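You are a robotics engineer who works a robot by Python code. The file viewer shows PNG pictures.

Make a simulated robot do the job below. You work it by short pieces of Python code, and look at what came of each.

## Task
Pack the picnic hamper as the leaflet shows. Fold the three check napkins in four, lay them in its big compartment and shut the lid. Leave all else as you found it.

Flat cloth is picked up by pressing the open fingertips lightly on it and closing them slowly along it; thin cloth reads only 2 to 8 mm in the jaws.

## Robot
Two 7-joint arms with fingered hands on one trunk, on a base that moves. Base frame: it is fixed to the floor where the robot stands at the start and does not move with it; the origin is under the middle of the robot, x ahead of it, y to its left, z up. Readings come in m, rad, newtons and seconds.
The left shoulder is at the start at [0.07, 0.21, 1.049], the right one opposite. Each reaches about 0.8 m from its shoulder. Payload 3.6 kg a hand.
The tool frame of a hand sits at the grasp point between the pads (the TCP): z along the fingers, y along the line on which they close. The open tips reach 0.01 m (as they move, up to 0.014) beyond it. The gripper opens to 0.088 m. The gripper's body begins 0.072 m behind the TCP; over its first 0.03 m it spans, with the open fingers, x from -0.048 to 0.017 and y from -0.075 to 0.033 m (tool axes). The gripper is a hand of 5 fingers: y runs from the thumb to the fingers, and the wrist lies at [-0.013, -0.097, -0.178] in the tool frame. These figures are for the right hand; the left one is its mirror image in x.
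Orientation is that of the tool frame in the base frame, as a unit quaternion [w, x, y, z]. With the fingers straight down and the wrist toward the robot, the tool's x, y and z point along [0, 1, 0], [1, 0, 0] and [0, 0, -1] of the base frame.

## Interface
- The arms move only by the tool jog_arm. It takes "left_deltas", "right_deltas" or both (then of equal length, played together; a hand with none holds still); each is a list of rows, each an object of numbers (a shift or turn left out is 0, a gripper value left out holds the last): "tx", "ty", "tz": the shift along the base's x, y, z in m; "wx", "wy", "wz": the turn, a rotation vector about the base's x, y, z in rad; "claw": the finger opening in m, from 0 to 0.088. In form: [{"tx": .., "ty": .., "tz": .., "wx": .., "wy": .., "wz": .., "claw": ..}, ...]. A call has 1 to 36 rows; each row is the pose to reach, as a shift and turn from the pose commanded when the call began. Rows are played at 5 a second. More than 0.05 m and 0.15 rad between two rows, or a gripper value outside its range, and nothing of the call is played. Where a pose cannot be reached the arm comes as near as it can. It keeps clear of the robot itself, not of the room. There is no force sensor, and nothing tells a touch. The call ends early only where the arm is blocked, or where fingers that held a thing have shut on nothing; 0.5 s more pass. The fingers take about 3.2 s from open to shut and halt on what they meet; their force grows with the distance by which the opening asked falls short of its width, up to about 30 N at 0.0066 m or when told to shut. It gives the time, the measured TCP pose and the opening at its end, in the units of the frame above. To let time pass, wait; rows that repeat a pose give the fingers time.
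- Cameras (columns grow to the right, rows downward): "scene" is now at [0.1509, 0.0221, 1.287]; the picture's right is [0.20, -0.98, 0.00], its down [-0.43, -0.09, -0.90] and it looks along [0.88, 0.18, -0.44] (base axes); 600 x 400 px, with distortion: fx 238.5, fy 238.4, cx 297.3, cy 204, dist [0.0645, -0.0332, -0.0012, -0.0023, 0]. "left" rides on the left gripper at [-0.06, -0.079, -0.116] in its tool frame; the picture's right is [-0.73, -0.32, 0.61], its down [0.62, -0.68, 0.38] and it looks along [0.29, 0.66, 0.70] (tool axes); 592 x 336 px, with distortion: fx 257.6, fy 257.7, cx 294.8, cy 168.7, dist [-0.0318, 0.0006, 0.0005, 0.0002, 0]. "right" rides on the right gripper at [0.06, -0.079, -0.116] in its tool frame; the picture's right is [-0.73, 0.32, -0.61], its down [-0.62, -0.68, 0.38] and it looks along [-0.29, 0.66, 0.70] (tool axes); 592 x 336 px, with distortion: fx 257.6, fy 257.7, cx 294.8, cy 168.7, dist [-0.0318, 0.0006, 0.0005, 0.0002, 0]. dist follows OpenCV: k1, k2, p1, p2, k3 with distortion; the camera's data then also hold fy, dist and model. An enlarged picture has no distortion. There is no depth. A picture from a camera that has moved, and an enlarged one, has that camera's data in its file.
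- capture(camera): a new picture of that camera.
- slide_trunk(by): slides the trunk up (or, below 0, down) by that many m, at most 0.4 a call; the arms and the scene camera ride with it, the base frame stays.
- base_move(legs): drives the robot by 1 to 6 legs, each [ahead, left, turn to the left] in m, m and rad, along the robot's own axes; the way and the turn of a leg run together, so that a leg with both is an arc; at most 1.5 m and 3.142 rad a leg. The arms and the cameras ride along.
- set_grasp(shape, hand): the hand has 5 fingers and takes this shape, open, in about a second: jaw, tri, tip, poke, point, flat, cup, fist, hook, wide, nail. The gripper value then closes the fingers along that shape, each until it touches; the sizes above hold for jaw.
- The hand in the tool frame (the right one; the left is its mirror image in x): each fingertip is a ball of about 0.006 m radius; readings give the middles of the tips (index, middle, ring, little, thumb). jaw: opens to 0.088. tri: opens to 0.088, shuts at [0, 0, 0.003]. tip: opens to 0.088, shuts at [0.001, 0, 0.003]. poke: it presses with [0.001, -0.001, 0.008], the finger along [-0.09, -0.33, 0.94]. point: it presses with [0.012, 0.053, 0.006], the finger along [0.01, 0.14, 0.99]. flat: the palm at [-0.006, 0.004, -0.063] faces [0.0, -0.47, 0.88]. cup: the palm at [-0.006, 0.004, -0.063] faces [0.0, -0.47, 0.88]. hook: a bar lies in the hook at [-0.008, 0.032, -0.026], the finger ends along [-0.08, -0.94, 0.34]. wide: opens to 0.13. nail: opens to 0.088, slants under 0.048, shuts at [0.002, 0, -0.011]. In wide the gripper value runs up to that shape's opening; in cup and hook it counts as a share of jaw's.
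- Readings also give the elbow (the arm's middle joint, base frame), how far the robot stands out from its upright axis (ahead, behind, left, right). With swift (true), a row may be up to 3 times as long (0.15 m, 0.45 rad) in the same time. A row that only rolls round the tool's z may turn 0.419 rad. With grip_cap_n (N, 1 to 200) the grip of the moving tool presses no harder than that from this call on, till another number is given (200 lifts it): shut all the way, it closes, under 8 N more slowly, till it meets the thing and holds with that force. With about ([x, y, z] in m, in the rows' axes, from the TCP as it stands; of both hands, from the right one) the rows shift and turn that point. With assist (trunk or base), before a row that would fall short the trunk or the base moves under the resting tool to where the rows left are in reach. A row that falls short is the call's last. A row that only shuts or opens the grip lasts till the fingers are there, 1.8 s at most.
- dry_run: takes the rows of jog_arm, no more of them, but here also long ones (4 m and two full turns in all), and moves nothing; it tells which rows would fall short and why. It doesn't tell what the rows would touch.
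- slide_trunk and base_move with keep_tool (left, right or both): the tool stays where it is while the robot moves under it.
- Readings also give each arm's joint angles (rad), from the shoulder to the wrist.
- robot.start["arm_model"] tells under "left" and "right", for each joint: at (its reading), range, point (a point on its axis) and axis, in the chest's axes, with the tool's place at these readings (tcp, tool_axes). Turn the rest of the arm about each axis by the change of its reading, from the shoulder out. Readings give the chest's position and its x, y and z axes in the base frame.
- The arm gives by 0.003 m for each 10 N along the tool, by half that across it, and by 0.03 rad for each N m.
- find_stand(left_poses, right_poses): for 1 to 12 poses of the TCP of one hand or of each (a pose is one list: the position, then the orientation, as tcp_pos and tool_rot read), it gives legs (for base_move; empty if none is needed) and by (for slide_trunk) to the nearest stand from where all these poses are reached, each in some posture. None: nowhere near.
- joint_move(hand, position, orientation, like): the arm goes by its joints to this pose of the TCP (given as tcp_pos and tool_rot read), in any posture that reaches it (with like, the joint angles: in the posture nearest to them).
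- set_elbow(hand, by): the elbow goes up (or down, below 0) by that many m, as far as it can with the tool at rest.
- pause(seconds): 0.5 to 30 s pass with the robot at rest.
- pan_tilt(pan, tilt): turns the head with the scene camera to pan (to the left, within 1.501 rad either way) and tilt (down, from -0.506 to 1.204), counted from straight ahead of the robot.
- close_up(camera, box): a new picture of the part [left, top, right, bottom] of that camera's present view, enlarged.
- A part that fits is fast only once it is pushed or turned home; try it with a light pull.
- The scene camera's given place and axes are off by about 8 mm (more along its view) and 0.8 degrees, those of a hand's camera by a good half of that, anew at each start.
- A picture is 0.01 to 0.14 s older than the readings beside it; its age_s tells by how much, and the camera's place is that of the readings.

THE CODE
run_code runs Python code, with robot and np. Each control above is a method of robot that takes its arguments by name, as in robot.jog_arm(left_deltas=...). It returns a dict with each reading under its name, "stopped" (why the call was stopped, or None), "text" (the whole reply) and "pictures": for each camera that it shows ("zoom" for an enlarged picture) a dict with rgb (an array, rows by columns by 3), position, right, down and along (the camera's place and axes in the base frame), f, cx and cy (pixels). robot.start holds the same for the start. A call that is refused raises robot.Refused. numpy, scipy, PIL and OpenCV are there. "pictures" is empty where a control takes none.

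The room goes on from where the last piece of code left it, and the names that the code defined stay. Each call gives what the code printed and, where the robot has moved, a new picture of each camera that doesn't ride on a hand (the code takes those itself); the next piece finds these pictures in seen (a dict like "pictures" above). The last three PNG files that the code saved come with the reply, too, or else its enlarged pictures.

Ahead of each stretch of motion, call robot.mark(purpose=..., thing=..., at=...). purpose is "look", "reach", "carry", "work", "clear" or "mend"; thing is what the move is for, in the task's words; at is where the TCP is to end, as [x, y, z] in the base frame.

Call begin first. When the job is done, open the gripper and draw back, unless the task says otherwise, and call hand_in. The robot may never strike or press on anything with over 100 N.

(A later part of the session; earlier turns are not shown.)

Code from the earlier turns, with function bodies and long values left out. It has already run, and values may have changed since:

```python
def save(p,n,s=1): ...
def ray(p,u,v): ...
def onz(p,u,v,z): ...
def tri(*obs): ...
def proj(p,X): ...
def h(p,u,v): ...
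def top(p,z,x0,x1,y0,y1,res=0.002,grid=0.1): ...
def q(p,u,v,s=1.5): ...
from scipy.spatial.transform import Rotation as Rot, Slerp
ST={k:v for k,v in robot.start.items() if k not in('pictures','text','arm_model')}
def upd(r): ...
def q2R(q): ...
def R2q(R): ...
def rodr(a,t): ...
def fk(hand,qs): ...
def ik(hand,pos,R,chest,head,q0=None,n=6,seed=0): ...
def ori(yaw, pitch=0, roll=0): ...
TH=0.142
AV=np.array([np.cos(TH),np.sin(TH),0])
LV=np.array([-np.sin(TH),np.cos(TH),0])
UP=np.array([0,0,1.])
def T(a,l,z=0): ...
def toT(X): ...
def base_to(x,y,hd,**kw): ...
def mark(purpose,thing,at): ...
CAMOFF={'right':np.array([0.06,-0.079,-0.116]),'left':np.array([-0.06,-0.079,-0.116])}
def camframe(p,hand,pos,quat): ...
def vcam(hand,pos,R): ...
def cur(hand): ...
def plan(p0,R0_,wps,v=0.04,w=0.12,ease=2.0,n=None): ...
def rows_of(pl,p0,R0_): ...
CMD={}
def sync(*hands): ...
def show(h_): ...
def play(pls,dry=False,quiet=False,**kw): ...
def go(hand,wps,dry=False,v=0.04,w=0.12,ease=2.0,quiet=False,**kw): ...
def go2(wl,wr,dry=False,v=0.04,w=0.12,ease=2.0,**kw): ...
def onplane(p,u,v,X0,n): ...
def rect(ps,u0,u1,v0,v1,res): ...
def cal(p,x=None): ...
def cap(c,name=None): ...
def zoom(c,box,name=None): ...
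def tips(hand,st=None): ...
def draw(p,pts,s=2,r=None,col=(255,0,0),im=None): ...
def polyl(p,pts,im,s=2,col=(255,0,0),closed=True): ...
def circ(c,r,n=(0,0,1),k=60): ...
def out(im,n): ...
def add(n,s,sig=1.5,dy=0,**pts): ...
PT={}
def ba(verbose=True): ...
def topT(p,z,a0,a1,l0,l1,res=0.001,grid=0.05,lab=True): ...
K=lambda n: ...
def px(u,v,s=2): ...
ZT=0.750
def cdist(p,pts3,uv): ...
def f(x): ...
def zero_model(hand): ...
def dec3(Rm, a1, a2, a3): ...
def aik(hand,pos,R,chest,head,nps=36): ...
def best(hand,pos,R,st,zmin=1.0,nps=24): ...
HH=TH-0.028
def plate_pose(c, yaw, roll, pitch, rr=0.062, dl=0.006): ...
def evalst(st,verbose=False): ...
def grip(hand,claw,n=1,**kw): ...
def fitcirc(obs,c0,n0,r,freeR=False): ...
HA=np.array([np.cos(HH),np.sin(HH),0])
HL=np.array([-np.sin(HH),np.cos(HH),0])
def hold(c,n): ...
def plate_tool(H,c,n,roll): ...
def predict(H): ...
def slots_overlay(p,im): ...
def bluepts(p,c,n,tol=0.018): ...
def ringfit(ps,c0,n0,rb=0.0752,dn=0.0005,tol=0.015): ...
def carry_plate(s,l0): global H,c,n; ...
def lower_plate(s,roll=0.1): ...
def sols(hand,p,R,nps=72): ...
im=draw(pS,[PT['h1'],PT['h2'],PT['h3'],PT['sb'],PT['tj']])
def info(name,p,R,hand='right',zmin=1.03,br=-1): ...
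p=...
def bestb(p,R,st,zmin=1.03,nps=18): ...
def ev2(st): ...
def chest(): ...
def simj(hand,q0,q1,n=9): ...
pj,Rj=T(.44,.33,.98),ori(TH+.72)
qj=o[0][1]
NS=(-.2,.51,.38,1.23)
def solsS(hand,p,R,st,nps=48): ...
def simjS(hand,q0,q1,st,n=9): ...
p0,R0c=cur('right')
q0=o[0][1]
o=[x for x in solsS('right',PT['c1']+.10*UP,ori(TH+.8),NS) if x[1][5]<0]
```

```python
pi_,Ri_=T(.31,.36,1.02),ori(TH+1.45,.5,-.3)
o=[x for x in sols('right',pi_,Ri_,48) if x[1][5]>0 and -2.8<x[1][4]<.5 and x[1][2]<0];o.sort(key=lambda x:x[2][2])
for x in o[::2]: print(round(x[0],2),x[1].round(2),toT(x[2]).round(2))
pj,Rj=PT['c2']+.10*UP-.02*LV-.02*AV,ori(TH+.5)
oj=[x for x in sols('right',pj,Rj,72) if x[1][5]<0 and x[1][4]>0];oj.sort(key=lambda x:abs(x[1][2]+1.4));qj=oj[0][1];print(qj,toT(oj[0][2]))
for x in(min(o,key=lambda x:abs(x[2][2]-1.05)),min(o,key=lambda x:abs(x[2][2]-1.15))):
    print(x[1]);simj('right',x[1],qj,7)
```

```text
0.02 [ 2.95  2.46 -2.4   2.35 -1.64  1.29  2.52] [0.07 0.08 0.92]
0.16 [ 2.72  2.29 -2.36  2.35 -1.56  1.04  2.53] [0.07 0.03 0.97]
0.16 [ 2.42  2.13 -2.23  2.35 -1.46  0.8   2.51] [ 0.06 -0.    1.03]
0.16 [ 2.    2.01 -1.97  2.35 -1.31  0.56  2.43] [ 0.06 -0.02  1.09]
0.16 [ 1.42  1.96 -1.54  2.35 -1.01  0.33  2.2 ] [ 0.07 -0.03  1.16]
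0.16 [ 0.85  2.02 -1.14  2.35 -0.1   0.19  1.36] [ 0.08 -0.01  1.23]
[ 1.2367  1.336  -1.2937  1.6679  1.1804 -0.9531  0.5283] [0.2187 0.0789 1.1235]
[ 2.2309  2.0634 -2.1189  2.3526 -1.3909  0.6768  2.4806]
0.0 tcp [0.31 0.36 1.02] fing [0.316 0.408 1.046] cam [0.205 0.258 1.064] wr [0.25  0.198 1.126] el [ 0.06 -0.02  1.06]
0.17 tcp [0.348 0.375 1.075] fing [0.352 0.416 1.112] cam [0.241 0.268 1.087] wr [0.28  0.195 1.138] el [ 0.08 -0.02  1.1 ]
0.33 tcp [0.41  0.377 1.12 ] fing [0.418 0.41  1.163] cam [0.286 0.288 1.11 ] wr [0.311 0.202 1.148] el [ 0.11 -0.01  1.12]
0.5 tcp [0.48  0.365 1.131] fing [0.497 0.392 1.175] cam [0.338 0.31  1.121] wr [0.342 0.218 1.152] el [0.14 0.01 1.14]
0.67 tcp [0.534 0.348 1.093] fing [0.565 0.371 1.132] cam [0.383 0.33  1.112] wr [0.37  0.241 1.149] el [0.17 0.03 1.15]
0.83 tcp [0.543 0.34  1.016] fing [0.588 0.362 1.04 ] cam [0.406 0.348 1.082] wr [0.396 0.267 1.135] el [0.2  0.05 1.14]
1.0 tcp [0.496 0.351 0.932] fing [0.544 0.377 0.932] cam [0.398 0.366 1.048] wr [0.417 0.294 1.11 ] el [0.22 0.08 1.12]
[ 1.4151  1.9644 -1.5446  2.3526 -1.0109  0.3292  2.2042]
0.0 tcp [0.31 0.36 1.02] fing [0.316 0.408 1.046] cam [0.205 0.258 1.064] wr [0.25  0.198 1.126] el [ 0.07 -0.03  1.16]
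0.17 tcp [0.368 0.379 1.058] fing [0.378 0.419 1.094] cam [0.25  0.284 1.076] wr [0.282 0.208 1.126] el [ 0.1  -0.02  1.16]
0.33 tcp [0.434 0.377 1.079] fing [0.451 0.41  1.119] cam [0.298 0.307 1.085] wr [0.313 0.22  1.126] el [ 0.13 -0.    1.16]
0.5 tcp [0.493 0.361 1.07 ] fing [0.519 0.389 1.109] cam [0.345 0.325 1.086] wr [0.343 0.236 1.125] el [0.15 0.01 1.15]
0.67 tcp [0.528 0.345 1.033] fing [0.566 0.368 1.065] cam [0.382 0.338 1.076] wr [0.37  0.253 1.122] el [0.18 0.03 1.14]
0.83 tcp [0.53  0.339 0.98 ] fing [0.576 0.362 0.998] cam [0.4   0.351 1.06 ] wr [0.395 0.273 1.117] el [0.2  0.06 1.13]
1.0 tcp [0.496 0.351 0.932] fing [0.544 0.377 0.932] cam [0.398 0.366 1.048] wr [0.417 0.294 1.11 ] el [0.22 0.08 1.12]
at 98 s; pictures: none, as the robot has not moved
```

```python
sync('right');mark('reach','cup',PT['c2']-.012*UP)
pi_=T(.32,.34,1.02)
wp=[(T(.305,.55,1.04),ori(TH+1.55,.5,-.3)),(pi_,Ri_)]
r=go('right',wp,dry=True)
if 'every row' in r['text']:
    r=go('right',wp)
    simj('right',ST['right_joint angles'],qj,7)
```

```text
dry 12 rows: every row is in reach
right fingertips at the last pose, as now bent (base frame): [[0.94, 0.277, 1.039], [0.955, 0.276, 1.042], [0.956, 0.205, 1.057], [0.963, 0.199, 1.065], [0.949, 0.19, 0.994]]
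right T [0.3196 0.3394 1.02  ] err mm [-0.3 -0.7  0. ] rot 0.004 gap 0.0881 q [-0.335, 0.766, 0.82, 2.295, -1.525, 1.182, 2.445] elbow [0.06 0.05 0.95]
0.0 tcp [0.319 0.337 1.02 ] fing [0.325 0.385 1.047] cam [0.214 0.235 1.063] wr [0.258 0.175 1.125] el [0.06 0.05 0.95]
0.17 tcp [0.305 0.439 1.107] fing [0.295 0.469 1.152] cam [0.238 0.303 1.085] wr [0.298 0.236 1.123] el [0.12 0.07 0.96]
0.33 tcp [0.327 0.49  1.175] fing [0.319 0.503 1.228] cam [0.26  0.366 1.116] wr [0.324 0.293 1.126] el [0.17 0.09 0.98]
0.5 tcp [0.393 0.521 1.183] fing [0.399 0.531 1.237] cam [0.294 0.416 1.134] wr [0.344 0.332 1.126] el [0.2  0.1  1.02]
0.67 tcp [0.472 0.519 1.121] fing [0.495 0.537 1.168] cam [0.341 0.441 1.121] wr [0.365 0.347 1.123] el [0.22 0.1  1.06]
0.83 tcp [0.518 0.457 1.02 ] fing [0.557 0.482 1.049] cam [0.383 0.424 1.083] wr [0.391 0.333 1.118] el [0.22 0.09 1.09]
1.0 tcp [0.496 0.349 0.933] fing [0.544 0.376 0.933] cam [0.397 0.364 1.049] wr [0.417 0.292 1.111] el [0.22 0.08 1.12]
at 101 s; pictures: scene
```

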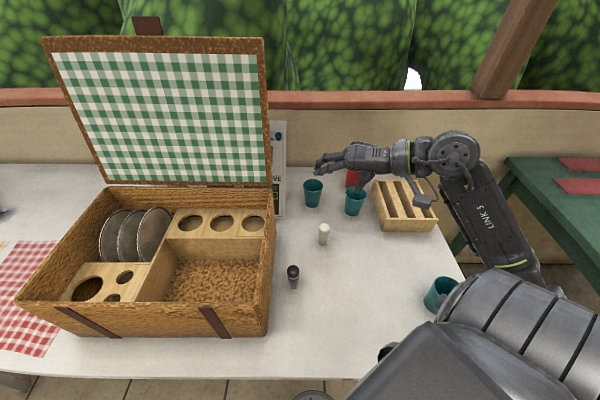

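```python
def pathj(hand,q0,q1,n=21):
    ch,hd=chest();Rc=rodr([0,0,1],hd);o=[]
    for t in np.linspace(0,1,n):
        a,b,pts=fk(hand,np.array(q0)*(1-t)+np.array(q1)*t);Rm=Rc@b;p=Rc@a+ch
        o.append([toT(p),toT(p+Rm@[0,.055,0]),toT(p+Rm@[0,-.055,0]),toT(p+Rm@CAMOFF[hand]),toT(Rc@pts[5]+ch),toT(Rc@pts[3]+ch)])
    return np.array(o)
for nm,pj_,Rj_ in(('c2',pj,Rj),('c3',PT['c3']+.10*UP-.02*AV,ori(TH+.5))):
  for x in sols('right',pj_,Rj_,48):
    if x[1][5]<0 and x[1][4]>0 and x[0]>.25:
        pa=pathj('right',ST['right_joint angles'],x[1]);print(nm,round(x[0],2),x[1].round(2),'maxl',pa[:,:5,1].max().round(3),'maxa',pa[:,:5,0].max().round(3),'minz',pa[:,:5,2].min().round(3),'maxz',pa[:,0,2].max().round(2),'el',pa[-1,5].round(2))
```

```text
c2 0.55 [ 1.64  1.33 -1.78  1.66  1.24 -0.86  0.57] maxl 0.592 maxa 0.554 minz 0.932 maxz 1.19 el [0.22 0.08 1.15]
c2 0.46 [ 1.24  1.33 -1.3   1.66  1.18 -0.95  0.53] maxl 0.54 maxa 0.563 minz 0.932 maxz 1.19 el [0.22 0.08 1.12]
c2 0.41 [-0.74  2.08  0.28  1.66  1.47 -0.47  0.71] maxl 0.458 maxa 0.551 minz 0.932 maxz 1.12 el [0.23 0.12 1.25]
c2 0.39 [-0.7   2.18  0.15  1.66  1.55 -0.38  0.72] maxl 0.474 maxa 0.546 minz 0.932 maxz 1.11 el [0.23 0.13 1.27]
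c2 0.37 [ 0.91  1.29 -0.89  1.66  1.12 -1.04  0.48] maxl 0.489 maxa 0.574 minz 0.932 maxz 1.19 el [0.22 0.08 1.1 ]
c2 0.37 [ 1.98  1.29 -2.2   1.66  1.29 -0.77  0.62] maxl 0.633 maxa 0.55 minz 0.932 maxz 1.18 el [0.22 0.08 1.18]
c2 0.34 [-0.81  1.99  0.43  1.66  1.41 -0.57  0.69] maxl 0.438 maxa 0.559 minz 0.932 maxz 1.13 el [0.23 0.1  1.22]
c2 0.3 [-0.68  2.27  0.05  1.66  1.64 -0.28  0.72] maxl 0.486 maxa 0.544 minz 0.932 maxz 1.1 el [0.23 0.15 1.28]
c2 0.28 [ 0.71  1.22 -0.61  1.66  1.06 -1.13  0.43] maxl 0.45 maxa 0.584 minz 0.932 maxz 1.19 el [0.21 0.09 1.07]
c3 0.69 [ 0.11  1.86 -0.5   1.82  1.52 -0.52  0.4 ] maxl 0.487 maxa 0.519 minz 0.932 maxz 1.13 el [0.16 0.03 1.23]
c3 0.69 [ 0.33  1.78 -0.64  1.82  1.45 -0.62  0.38] maxl 0.49 maxa 0.525 minz 0.932 maxz 1.15 el [0.15 0.02 1.2 ]
c3 0.68 [ 0.77  1.7  -0.98  1.82  1.39 -0.73  0.36] maxl 0.509 maxa 0.531 minz 0.932 maxz 1.17 el [0.15 0.01 1.17]
c3 0.61 [-0.03  1.95 -0.45  1.82  1.59 -0.41  0.41] maxl 0.488 maxa 0.512 minz 0.932 maxz 1.12 el [0.16 0.04 1.25]
c3 0.58 [ 1.6   1.68 -1.72  1.82  1.34 -0.83  0.33] maxl 0.553 maxa 0.541 minz 0.932 maxz 1.19 el [0.14 0.01 1.14]
c3 0.52 [-0.13  2.04 -0.44  1.82  1.68 -0.31  0.39] maxl 0.491 maxa 0.507 minz 0.93 maxz 1.11 el [0.17 0.06 1.27]
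c3 0.43 [-0.22  2.13 -0.45  1.82  1.84 -0.2   0.31] maxl 0.494 maxa 0.504 minz 0.928 maxz 1.1 el [0.17 0.08 1.29]
c3 0.38 [-0.52  1.33  0.57  1.82  1.23 -1.04  0.25] maxl 0.407 maxa 0.563 minz 0.932 maxz 1.17 el [0.14 0.01 1.09]
c3 0.34 [-0.3   2.22 -0.47  1.82  2.21 -0.11  0.01] maxl 0.494 maxa 0.504 minz 0.925 maxz 1.11 el [0.18 0.1  1.31]
c3 0.3 [-0.85  1.41  0.82  1.82  1.28 -0.93  0.29] maxl 0.4 maxa 0.558 minz 0.932 maxz 1.16 el [0.14 0.01 1.12]
c3 0.28 [-0.33  1.25  0.48  1.82  1.17 -1.13  0.21] maxl 0.408 maxa 0.569 minz 0.932 maxz 1.18 el [0.14 0.02 1.06]
at 101 s; pictures: none, as the robot has not moved
```

```python
pj,Rj=PT['c3']+.10*UP-.02*AV,ori(TH+.5)
mark('reach','cup',PT['c3']-.012*UP)
r=upd(robot.joint_move(hand='right',position=[float(v) for v in pj],orientation=R2q(Rj),like=[-0.52,1.33,0.57,1.82,1.23,-1.04,0.25]));print(r['stopped'])
CMD['right']=(pj,Rj);show('right')
p=cap('right','R13');im=draw(p,tips('right'),r=.006)
for k,rt,rb in(('c2',.0325,.025),('c3',.0325,.025),('fl',.025,.025),('salt',.0135,.0135)):
    polyl(p,circ(PT[k],rt),im);polyl(p,circ([*PT[k][:2],ZT],rb),im)
out(im,'a.png')
```

```text
Traceback (most recent call last):
  File "code52", line 3, in <module>
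    r=upd(robot.joint_move(hand='right',position=[float(v) for v in pj],orientation=R2q(Rj),like=[-0.52,1.33,0.57,1.82,1.23,-1.04,0.25]));print(r['stopped'])
          ~~~~~~~~~~~~~~~~^^^^^^^^^^^^^^^^^^^^^^^^^^^^^^^^^^^^^^^^^^^^^^^^^^^^^^^^^^^^^^^^^^^^^^^^^^^^^^^^^^^^^^^^^^^^^^^^^^^^^^^^^^^^^^
Refused: it found no way there; nothing moved
at 101 s; pictures: scene
```

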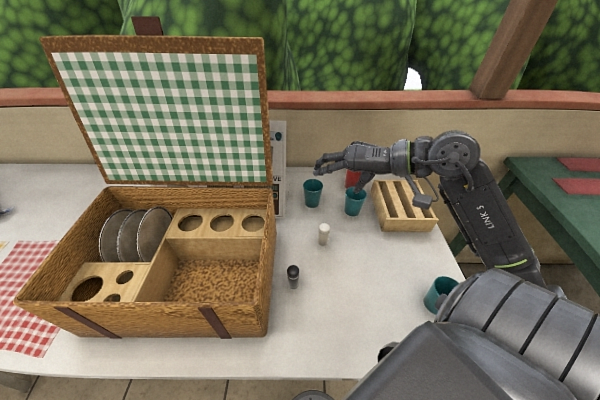

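```python
def dev(pa):
    a,b=pa[0,0],pa[-1,0];t=np.clip((pa[:,0]-a)@(b-a)/((b-a)@(b-a)),0,1);return np.linalg.norm(pa[:,0]-a-t[:,None]*(b-a),axis=1).max()
cands=[]
for nm in('c2','c3'):
 for dz in(.10,.15):
  for pit in(0,.3):
    pj_,Rj_=PT[nm]+dz*UP-.02*AV-(.02*LV if nm=='c2' else 0),ori(TH+.5,pit)
    for x in sols('right',pj_,Rj_,48):
        if x[1][5]<0 and x[1][4]>0 and x[0]>.25:
            pa=pathj('right',ST['right_joint angles'],x[1])
            if pa[:,:5,1].max()<.45 and dev(pa)<.19: cands.append((nm,dz,pit,x[1],pj_,Rj_));print(len(cands)-1,nm,dz,pit,round(x[0],2),x[1].round(2),'maxl',pa[:,:5,1].max().round(3),'dev',dev(pa).round(3),'el',pa[-1,5].round(2))
```

```text
0 c2 0.1 0 0.34 [-0.81  1.99  0.43  1.66  1.41 -0.57  0.69] maxl 0.438 dev 0.154 el [0.23 0.1  1.22]
1 c2 0.15 0 0.51 [-0.64  2.02  0.37  1.67  1.55 -0.65  0.59] maxl 0.439 dev 0.167 el [0.22 0.1  1.25]
2 c2 0.15 0 0.4 [-0.75  1.93  0.56  1.67  1.47 -0.75  0.58] maxl 0.42 dev 0.172 el [0.22 0.09 1.22]
3 c2 0.15 0.3 0.51 [-0.64  1.74  0.46  1.87  0.91 -0.59  0.94] maxl 0.435 dev 0.154 el [0.19 0.05 1.18]
4 c3 0.1 0 0.3 [-0.85  1.41  0.82  1.82  1.28 -0.93  0.29] maxl 0.4 dev 0.187 el [0.14 0.01 1.12]
5 c3 0.1 0.3 0.56 [-0.54  1.05  0.67  1.95  1.03 -0.85  0.18] maxl 0.403 dev 0.183 el [0.09 0.01 1.02]
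6 c3 0.1 0.3 0.46 [-0.69  1.13  0.73  1.95  1.04 -0.76  0.26] maxl 0.403 dev 0.169 el [ 0.09 -0.    1.05]
7 c3 0.1 0.3 0.27 [-0.88  1.21  0.83  1.95  1.05 -0.66  0.34] maxl 0.401 dev 0.156 el [ 0.09 -0.01  1.08]
8 c3 0.15 0.3 0.46 [-0.69  1.17  0.86  1.98  1.13 -0.89  0.25] maxl 0.4 dev 0.188 el [ 0.1  -0.    1.06]
at 101 s; pictures: none, as the robot has not moved
```

```python
nm,dz,pit,qj,pj,Rj=cands[2]
mark('reach','cup',PT['c2']-.012*UP)
r=upd(robot.joint_move(hand='right',position=[float(v) for v in pj],orientation=R2q(Rj),like=[float(v) for v in qj]));print(r['stopped'])
CMD['right']=(pj,Rj);show('right')
p=cap('right','R13');im=draw(p,tips('right'),r=.006)
for k,rt,rb in(('c2',.0325,.025),('c3',.0325,.025),('fl',.025,.025),('salt',.0135,.0135)):
    polyl(p,circ(PT[k],rt),im);polyl(p,circ([*PT[k][:2],ZT],rb),im)
out(im,'a.png')
```

```text
None
right T [0.497  0.3513 0.9813] err mm [ 0.8  0.4 -0.8] rot 0.003 gap 0.0881 q [-0.717, 1.939, 0.518, 1.674, 1.48, -0.742, 0.578] elbow [0.22 0.09 1.23]
at 105 s; pictures: scene, a.png
```

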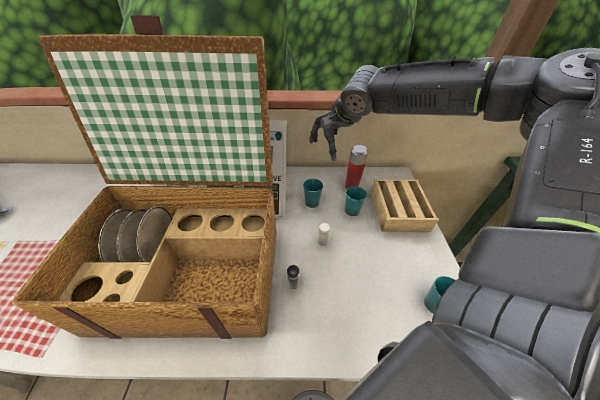

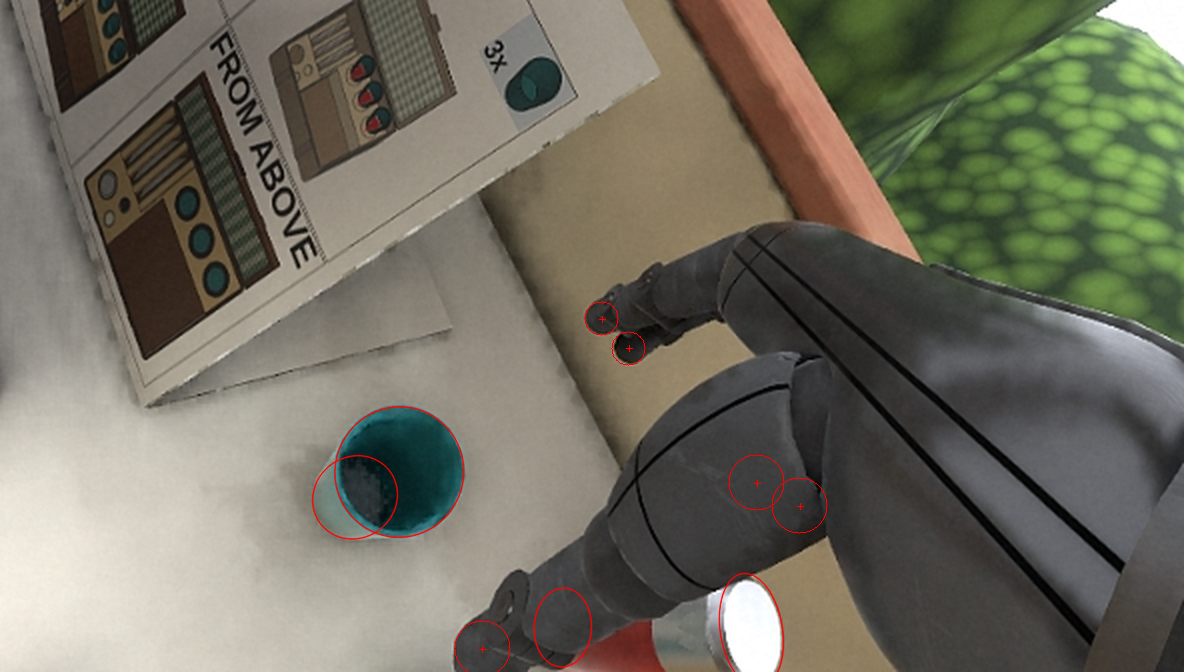

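```python
save(zoom('right',[140,190,250,280]),'a.png',1.5)
pg=PT['c2']-.011*UP;Rg=ori(TH+.6)
r=go('right',[(pg+.05*UP,Rg,.084),(pg,Rg,.084,.02)],v=.035)
p=cap('right');im=draw(p,tips('right'),r=.006);polyl(p,circ(PT['c2'],.0325),im);out(im,'b.png')
```

```text
right T [0.5166 0.3709 0.8206] err mm [ 0.4 -0.  -0.5] rot 0.003 gap 0.0809 q [-1.152, 2.309, 0.237, 1.41, 1.634, -0.066, 0.658] elbow [0.27 0.2  1.21]
at 108 s; pictures: scene, a.png, b.png
```

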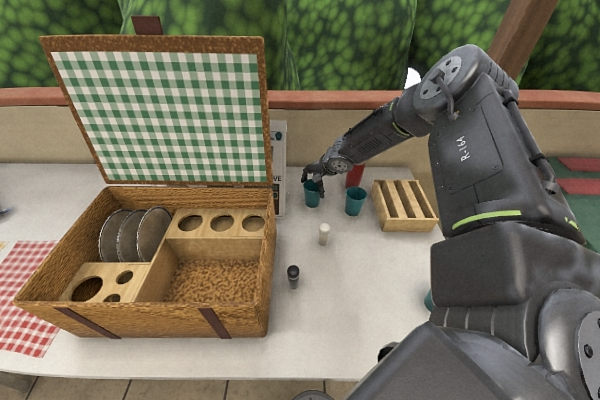

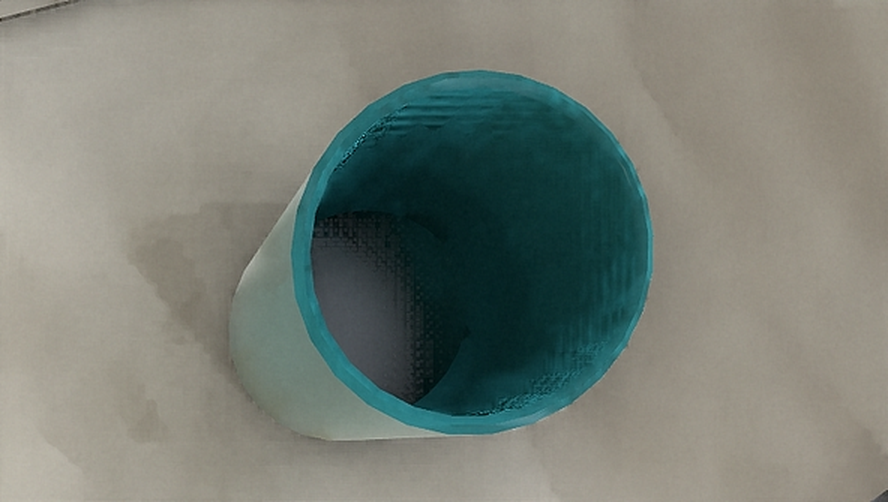

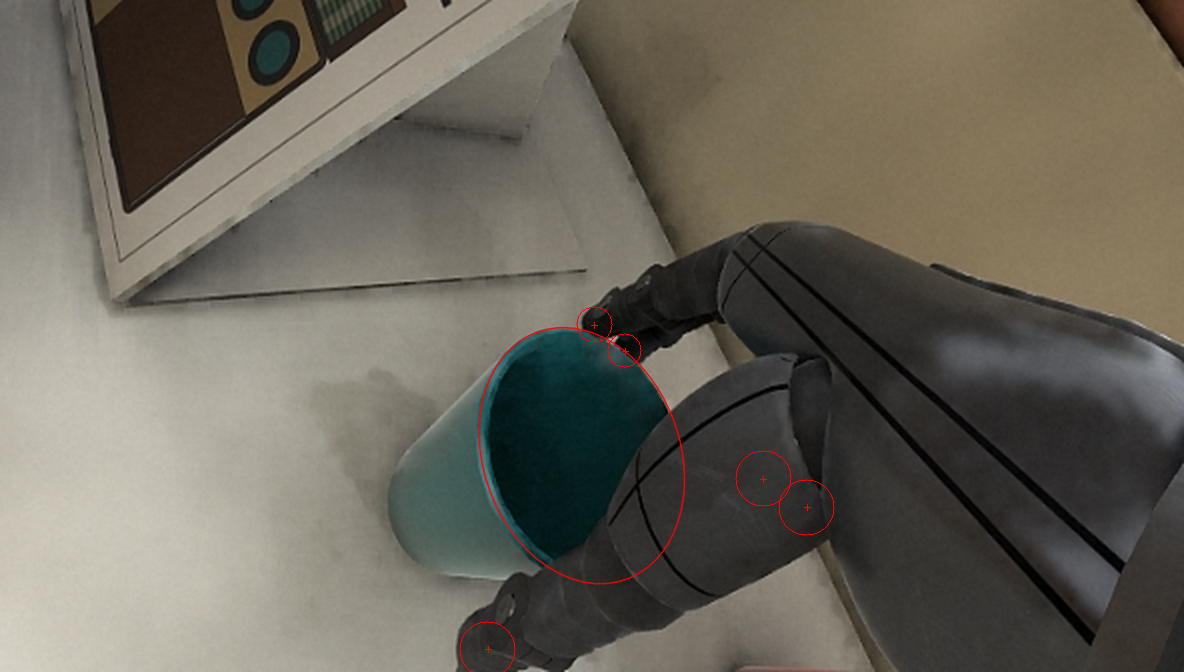

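```python
HT=0.083
def cup_path(pg,Rg,hole,yaw):
    Rp=ori(HH+yaw);top=np.array([*hole[:2],0]);t=toT(pg)
    return [(pg+.06*UP,Rg),(T(min(t[0]-.06,.40) if t[0]>.35 else t[0]+.05,max(t[1],.3),1.03),Slerp([0,1],Rot.concatenate([Rg,Rp]))(.5)),(top-.03*HA-.07*HL+1.045*UP,Rp),(top+1.01*UP,Rp),(top+.955*UP,Rp)],Rp
wp,Rp=cup_path(pg,Rg,PT['h3'],.8)
r=go('right',wp+[(wp[-1][0]-.055*UP,Rp)],dry=True)
grip('right',0.05,grip_cap_n=8)
print(ST['right_finger_gap'])
p=cap('right');im=draw(p,tips('right'),r=.006);polyl(p,circ(PT['c2'],.0325),im);out(im,'b.png')
```

```text
dry 18 rows: every row is in reach
right fingertips at the last pose, as now bent (base frame): [[0.96, 0.475, 0.897], [0.973, 0.467, 0.896], [0.951, 0.416, 0.947], [0.958, 0.409, 0.952], [0.908, 0.394, 0.898]]
grip None 0.0554 [[0.0076, 0.0356, 0.0026], [-0.0072, 0.0359, 0.0031], [-0.0216, -0.0064, -0.0528], [-0.0307, -0.0071, -0.0573], [-0.0006, -0.0336, 0.0023]]
0.0554
at 109 s; pictures: scene, b.png
```

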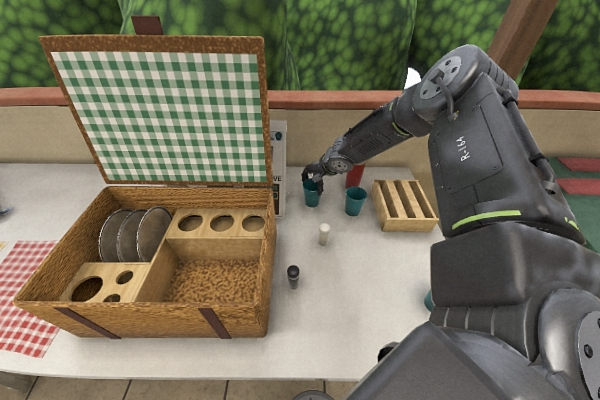

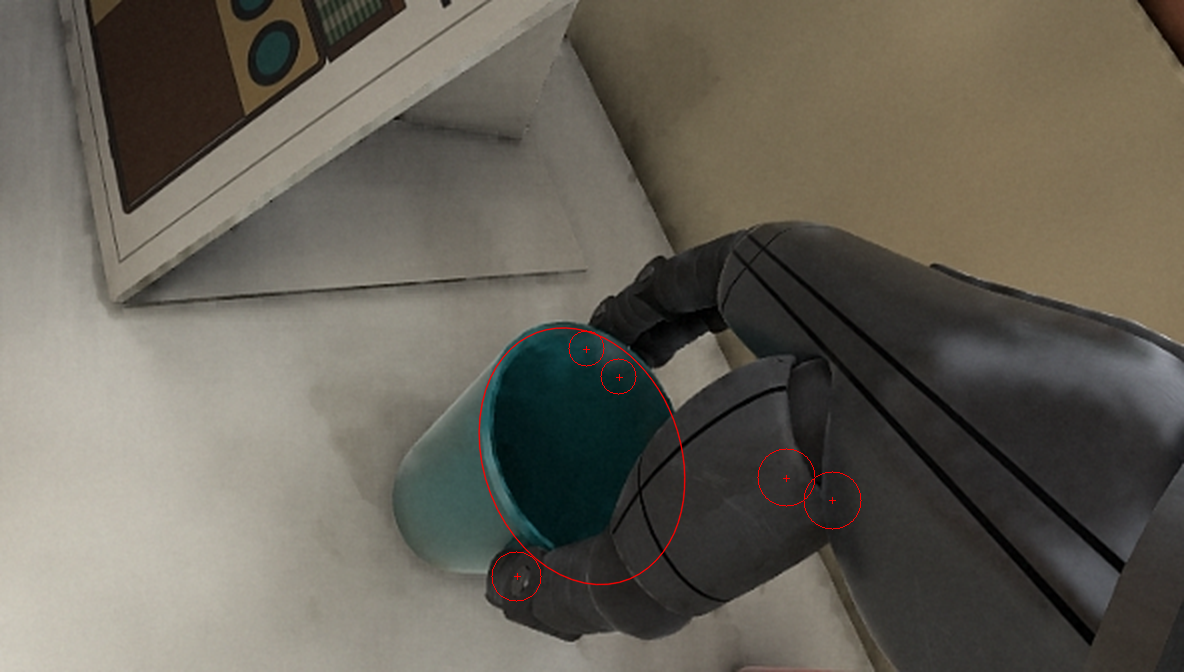

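```python
def cupview(hole,H=None,box=[150,130,300,270]):
    pt,Rt=cur('right');ct,nt=H if H is not None else (np.array([0,.001,-.011]),np.array([0,0,-1.]))
    c=pt+Rt.apply(ct);n=Rt.apply(nt)
    for p,fn,nm in((zoom('right',[140,130,380,336],'Rc'),'a.png','Rc'),(zoom('scene',box,'Sc'),'b.png','Sc')):
        im=draw(p,[c]);polyl(p,circ(c,.0322,n),im);polyl(p,circ(c-n*.08,.0245,n),im);polyl(p,circ(hole,.031),im,col=(0,255,0));out(im,fn)
mark('carry','cup',[*PT['h3'][:2],.9])
r=go('right',wp,v=.04)
cupview(PT['h3'])
```

```text
right T [0.3384 0.5415 0.9555] err mm [-0.3  0.6  0.5] rot 0.005 gap 0.0575 q [-0.88, 2.379, 0.634, 2.042, 1.11, -0.668, 1.314] elbow [0.25 0.21 1.28]
at 113 s; pictures: scene, a.png, b.png
```

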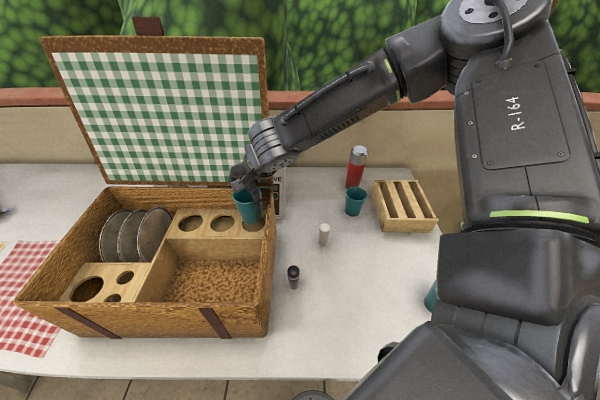

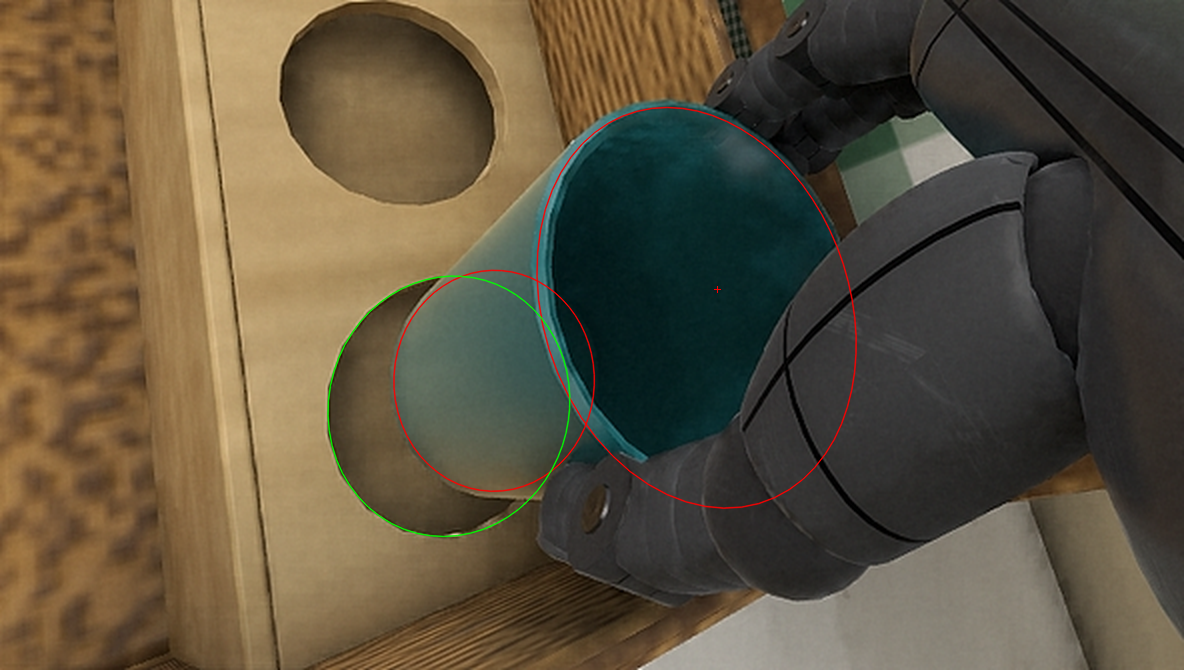

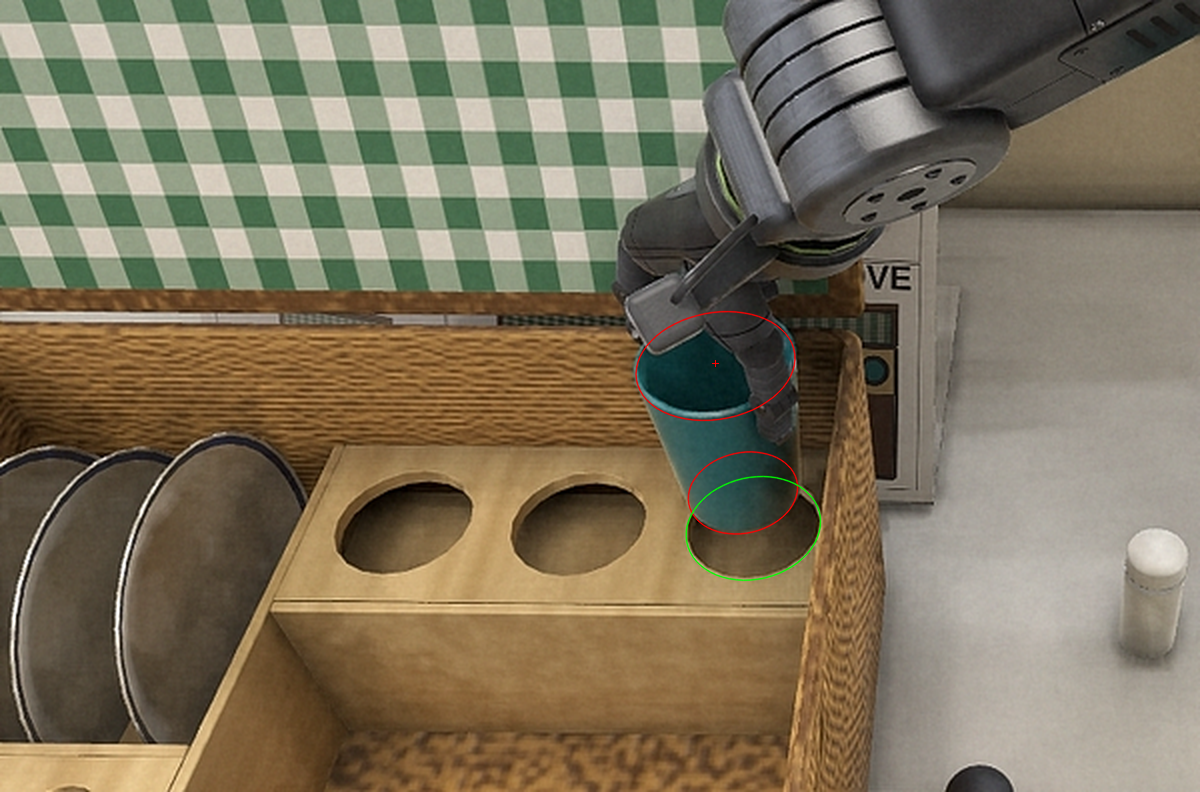

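```python
p0,R0c=CMD['right']
r=go('right',[(np.array([p0[0],p0[1],.901])-.001*HA,R0c)],v=.018)
cupview(PT['h3'])
if not r['stopped']:
    mark('clear','cup',p0);grip('right',0.069)
    p=zoom('right',[140,130,380,336]);im=draw(p,[PT['h3']]);polyl(p,circ([*PT['h3'][:2],.912],.0322),im);out(im,'c.png')
```

```text
right T [0.337  0.5414 0.9011] err mm [-0.7  0.4  0.1] rot 0.005 gap 0.0564 q [-1.047, 2.381, 0.653, 2.019, 0.885, -0.663, 1.466] elbow [0.26 0.22 1.25]
grip None 0.0694 [[0.0072, 0.0406, 0.0027], [-0.0071, 0.0397, 0.0029], [-0.0218, -0.0067, -0.0468], [-0.031, -0.0074, -0.0529], [0.0002, -0.0417, 0.0035]]
at 117 s; pictures: scene, a.png, b.png, c.png
```

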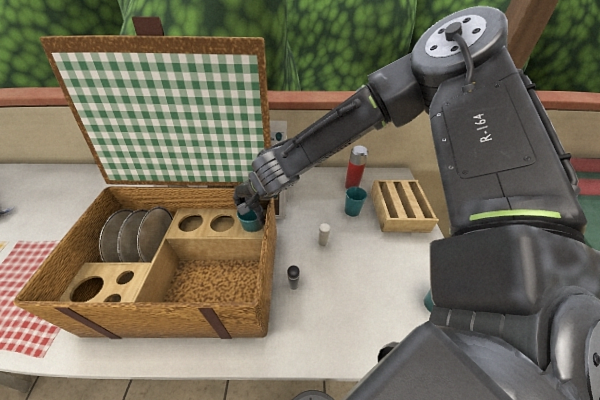

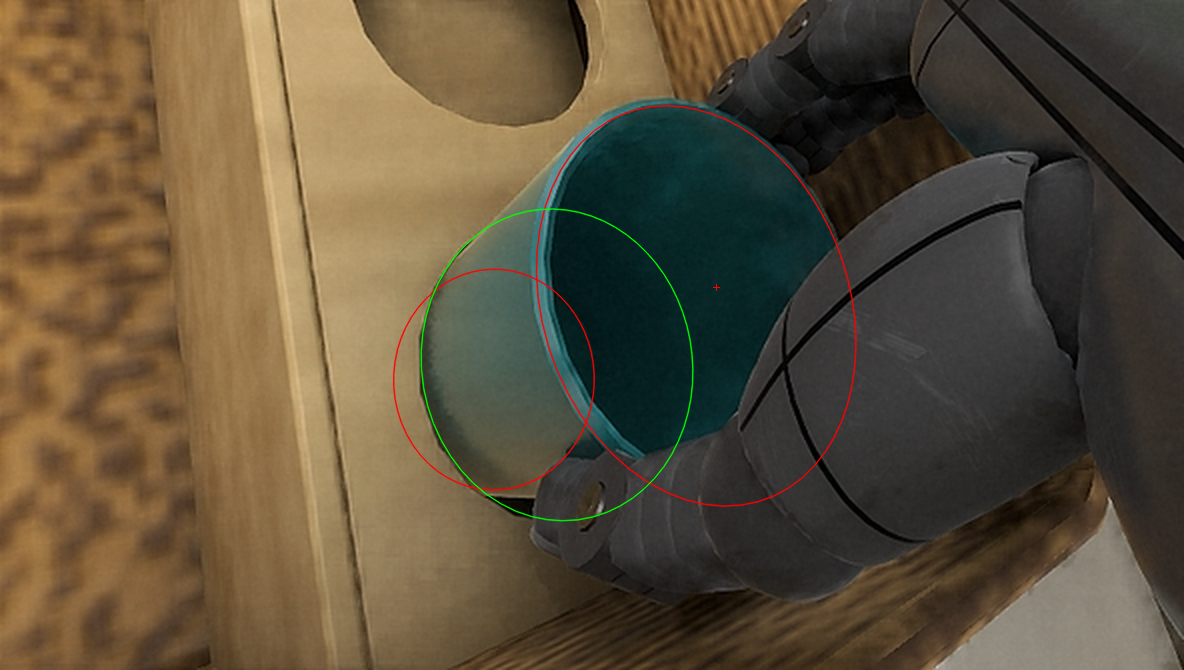

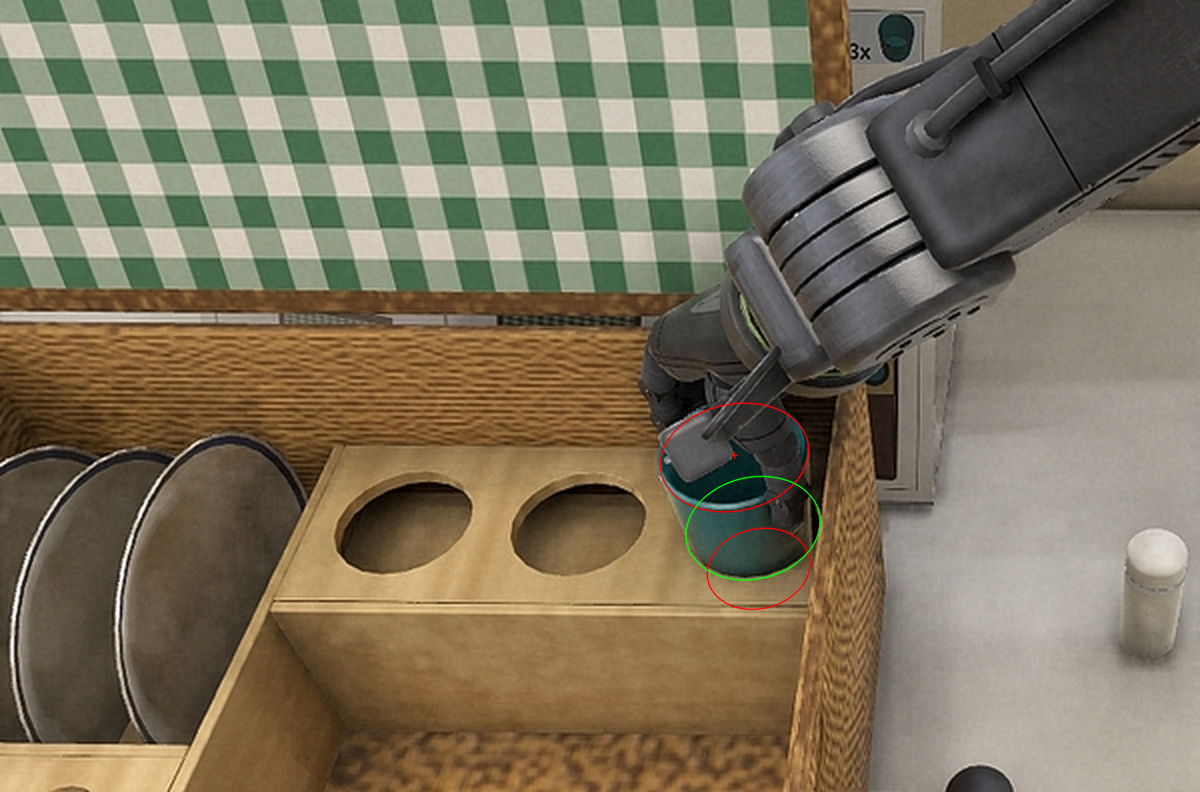

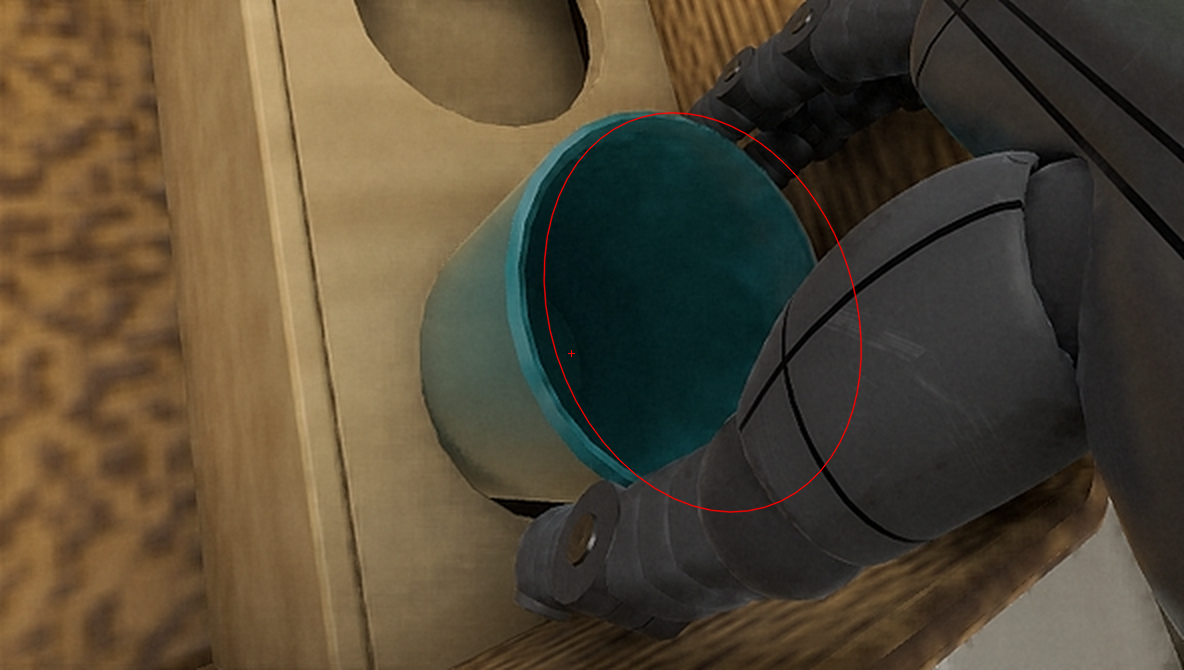

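```python
p0,R0c=CMD['right']
pg=PT['c3']-.011*UP;Rg=ori(TH+.5)
wp=[(p0+.06*UP,R0c,.069,.03),(T(.35,.45,.985),R0c,.084),(T(.44,.28,.94),Rg,.084),(pg+.045*UP,Rg,.084),(pg,Rg,.084,.02)]
r=go('right',wp,dry=True)
if 'every row' in r['text']:
    mark('reach','cup',pg);r=go('right',wp)
    p=cap('right');im=draw(p,tips('right'),r=.006);polyl(p,circ(PT['c3'],.0325),im);out(im,'b.png')
    wp,Rp=cup_path(pg,Rg,PT['h2'],.9);r=go('right',wp+[(wp[-1][0]-.06*UP,Rp)],dry=True)
```

```text
dry 17 rows: every row is in reach
right fingertips at the last pose, as now bent (base frame): [[1.145, 0.184, 0.818], [1.152, 0.172, 0.818], [1.124, 0.133, 0.868], [1.129, 0.124, 0.874], [1.083, 0.129, 0.818]]
right T [0.4755 0.2386 0.8206] err mm [-0.3  0.1 -0.1] rot 0.004 gap 0.0802 q [-0.166, 1.159, 0.099, 1.614, 1.082, -0.869, 0.133] elbow [0.14 0.04 1.03]
dry 21 rows: every row is in reach
right fingertips at the last pose, as now bent (base frame): [[0.948, 0.559, 0.892], [0.96, 0.552, 0.892], [0.943, 0.498, 0.941], [0.95, 0.493, 0.947], [0.903, 0.474, 0.893]]
at 120 s; pictures: scene, b.png
```

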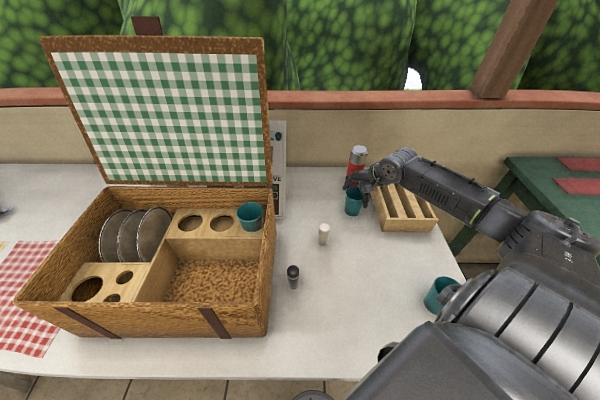

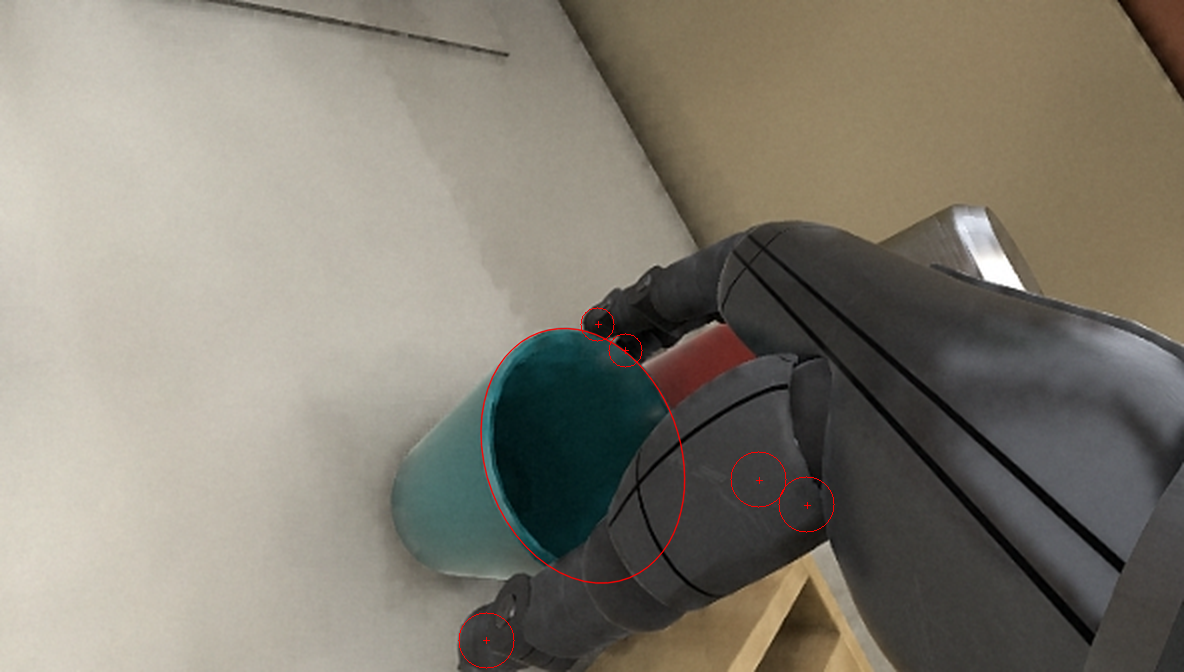

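```python
grip('right',0.05,grip_cap_n=8)
mark('carry','cup',[*PT['h2'][:2],.896])
r=go('right',wp,v=.04)
cupview(PT['h2'])
```

```text
grip None 0.0568 [[0.0074, 0.036, 0.0031], [-0.0069, 0.0368, 0.0028], [-0.021, -0.0056, -0.0506], [-0.0302, -0.0078, -0.0546], [0.0004, -0.0321, 0.0026]]
right T [0.3409 0.6225 0.9554] err mm [-0.1 -0.2  0.4] rot 0.004 gap 0.0568 q [-1.058, 2.552, 0.826, 1.812, 1.241, -0.668, 1.162] elbow [0.26 0.28 1.26]
at 127 s; pictures: scene, a.png, b.png
```

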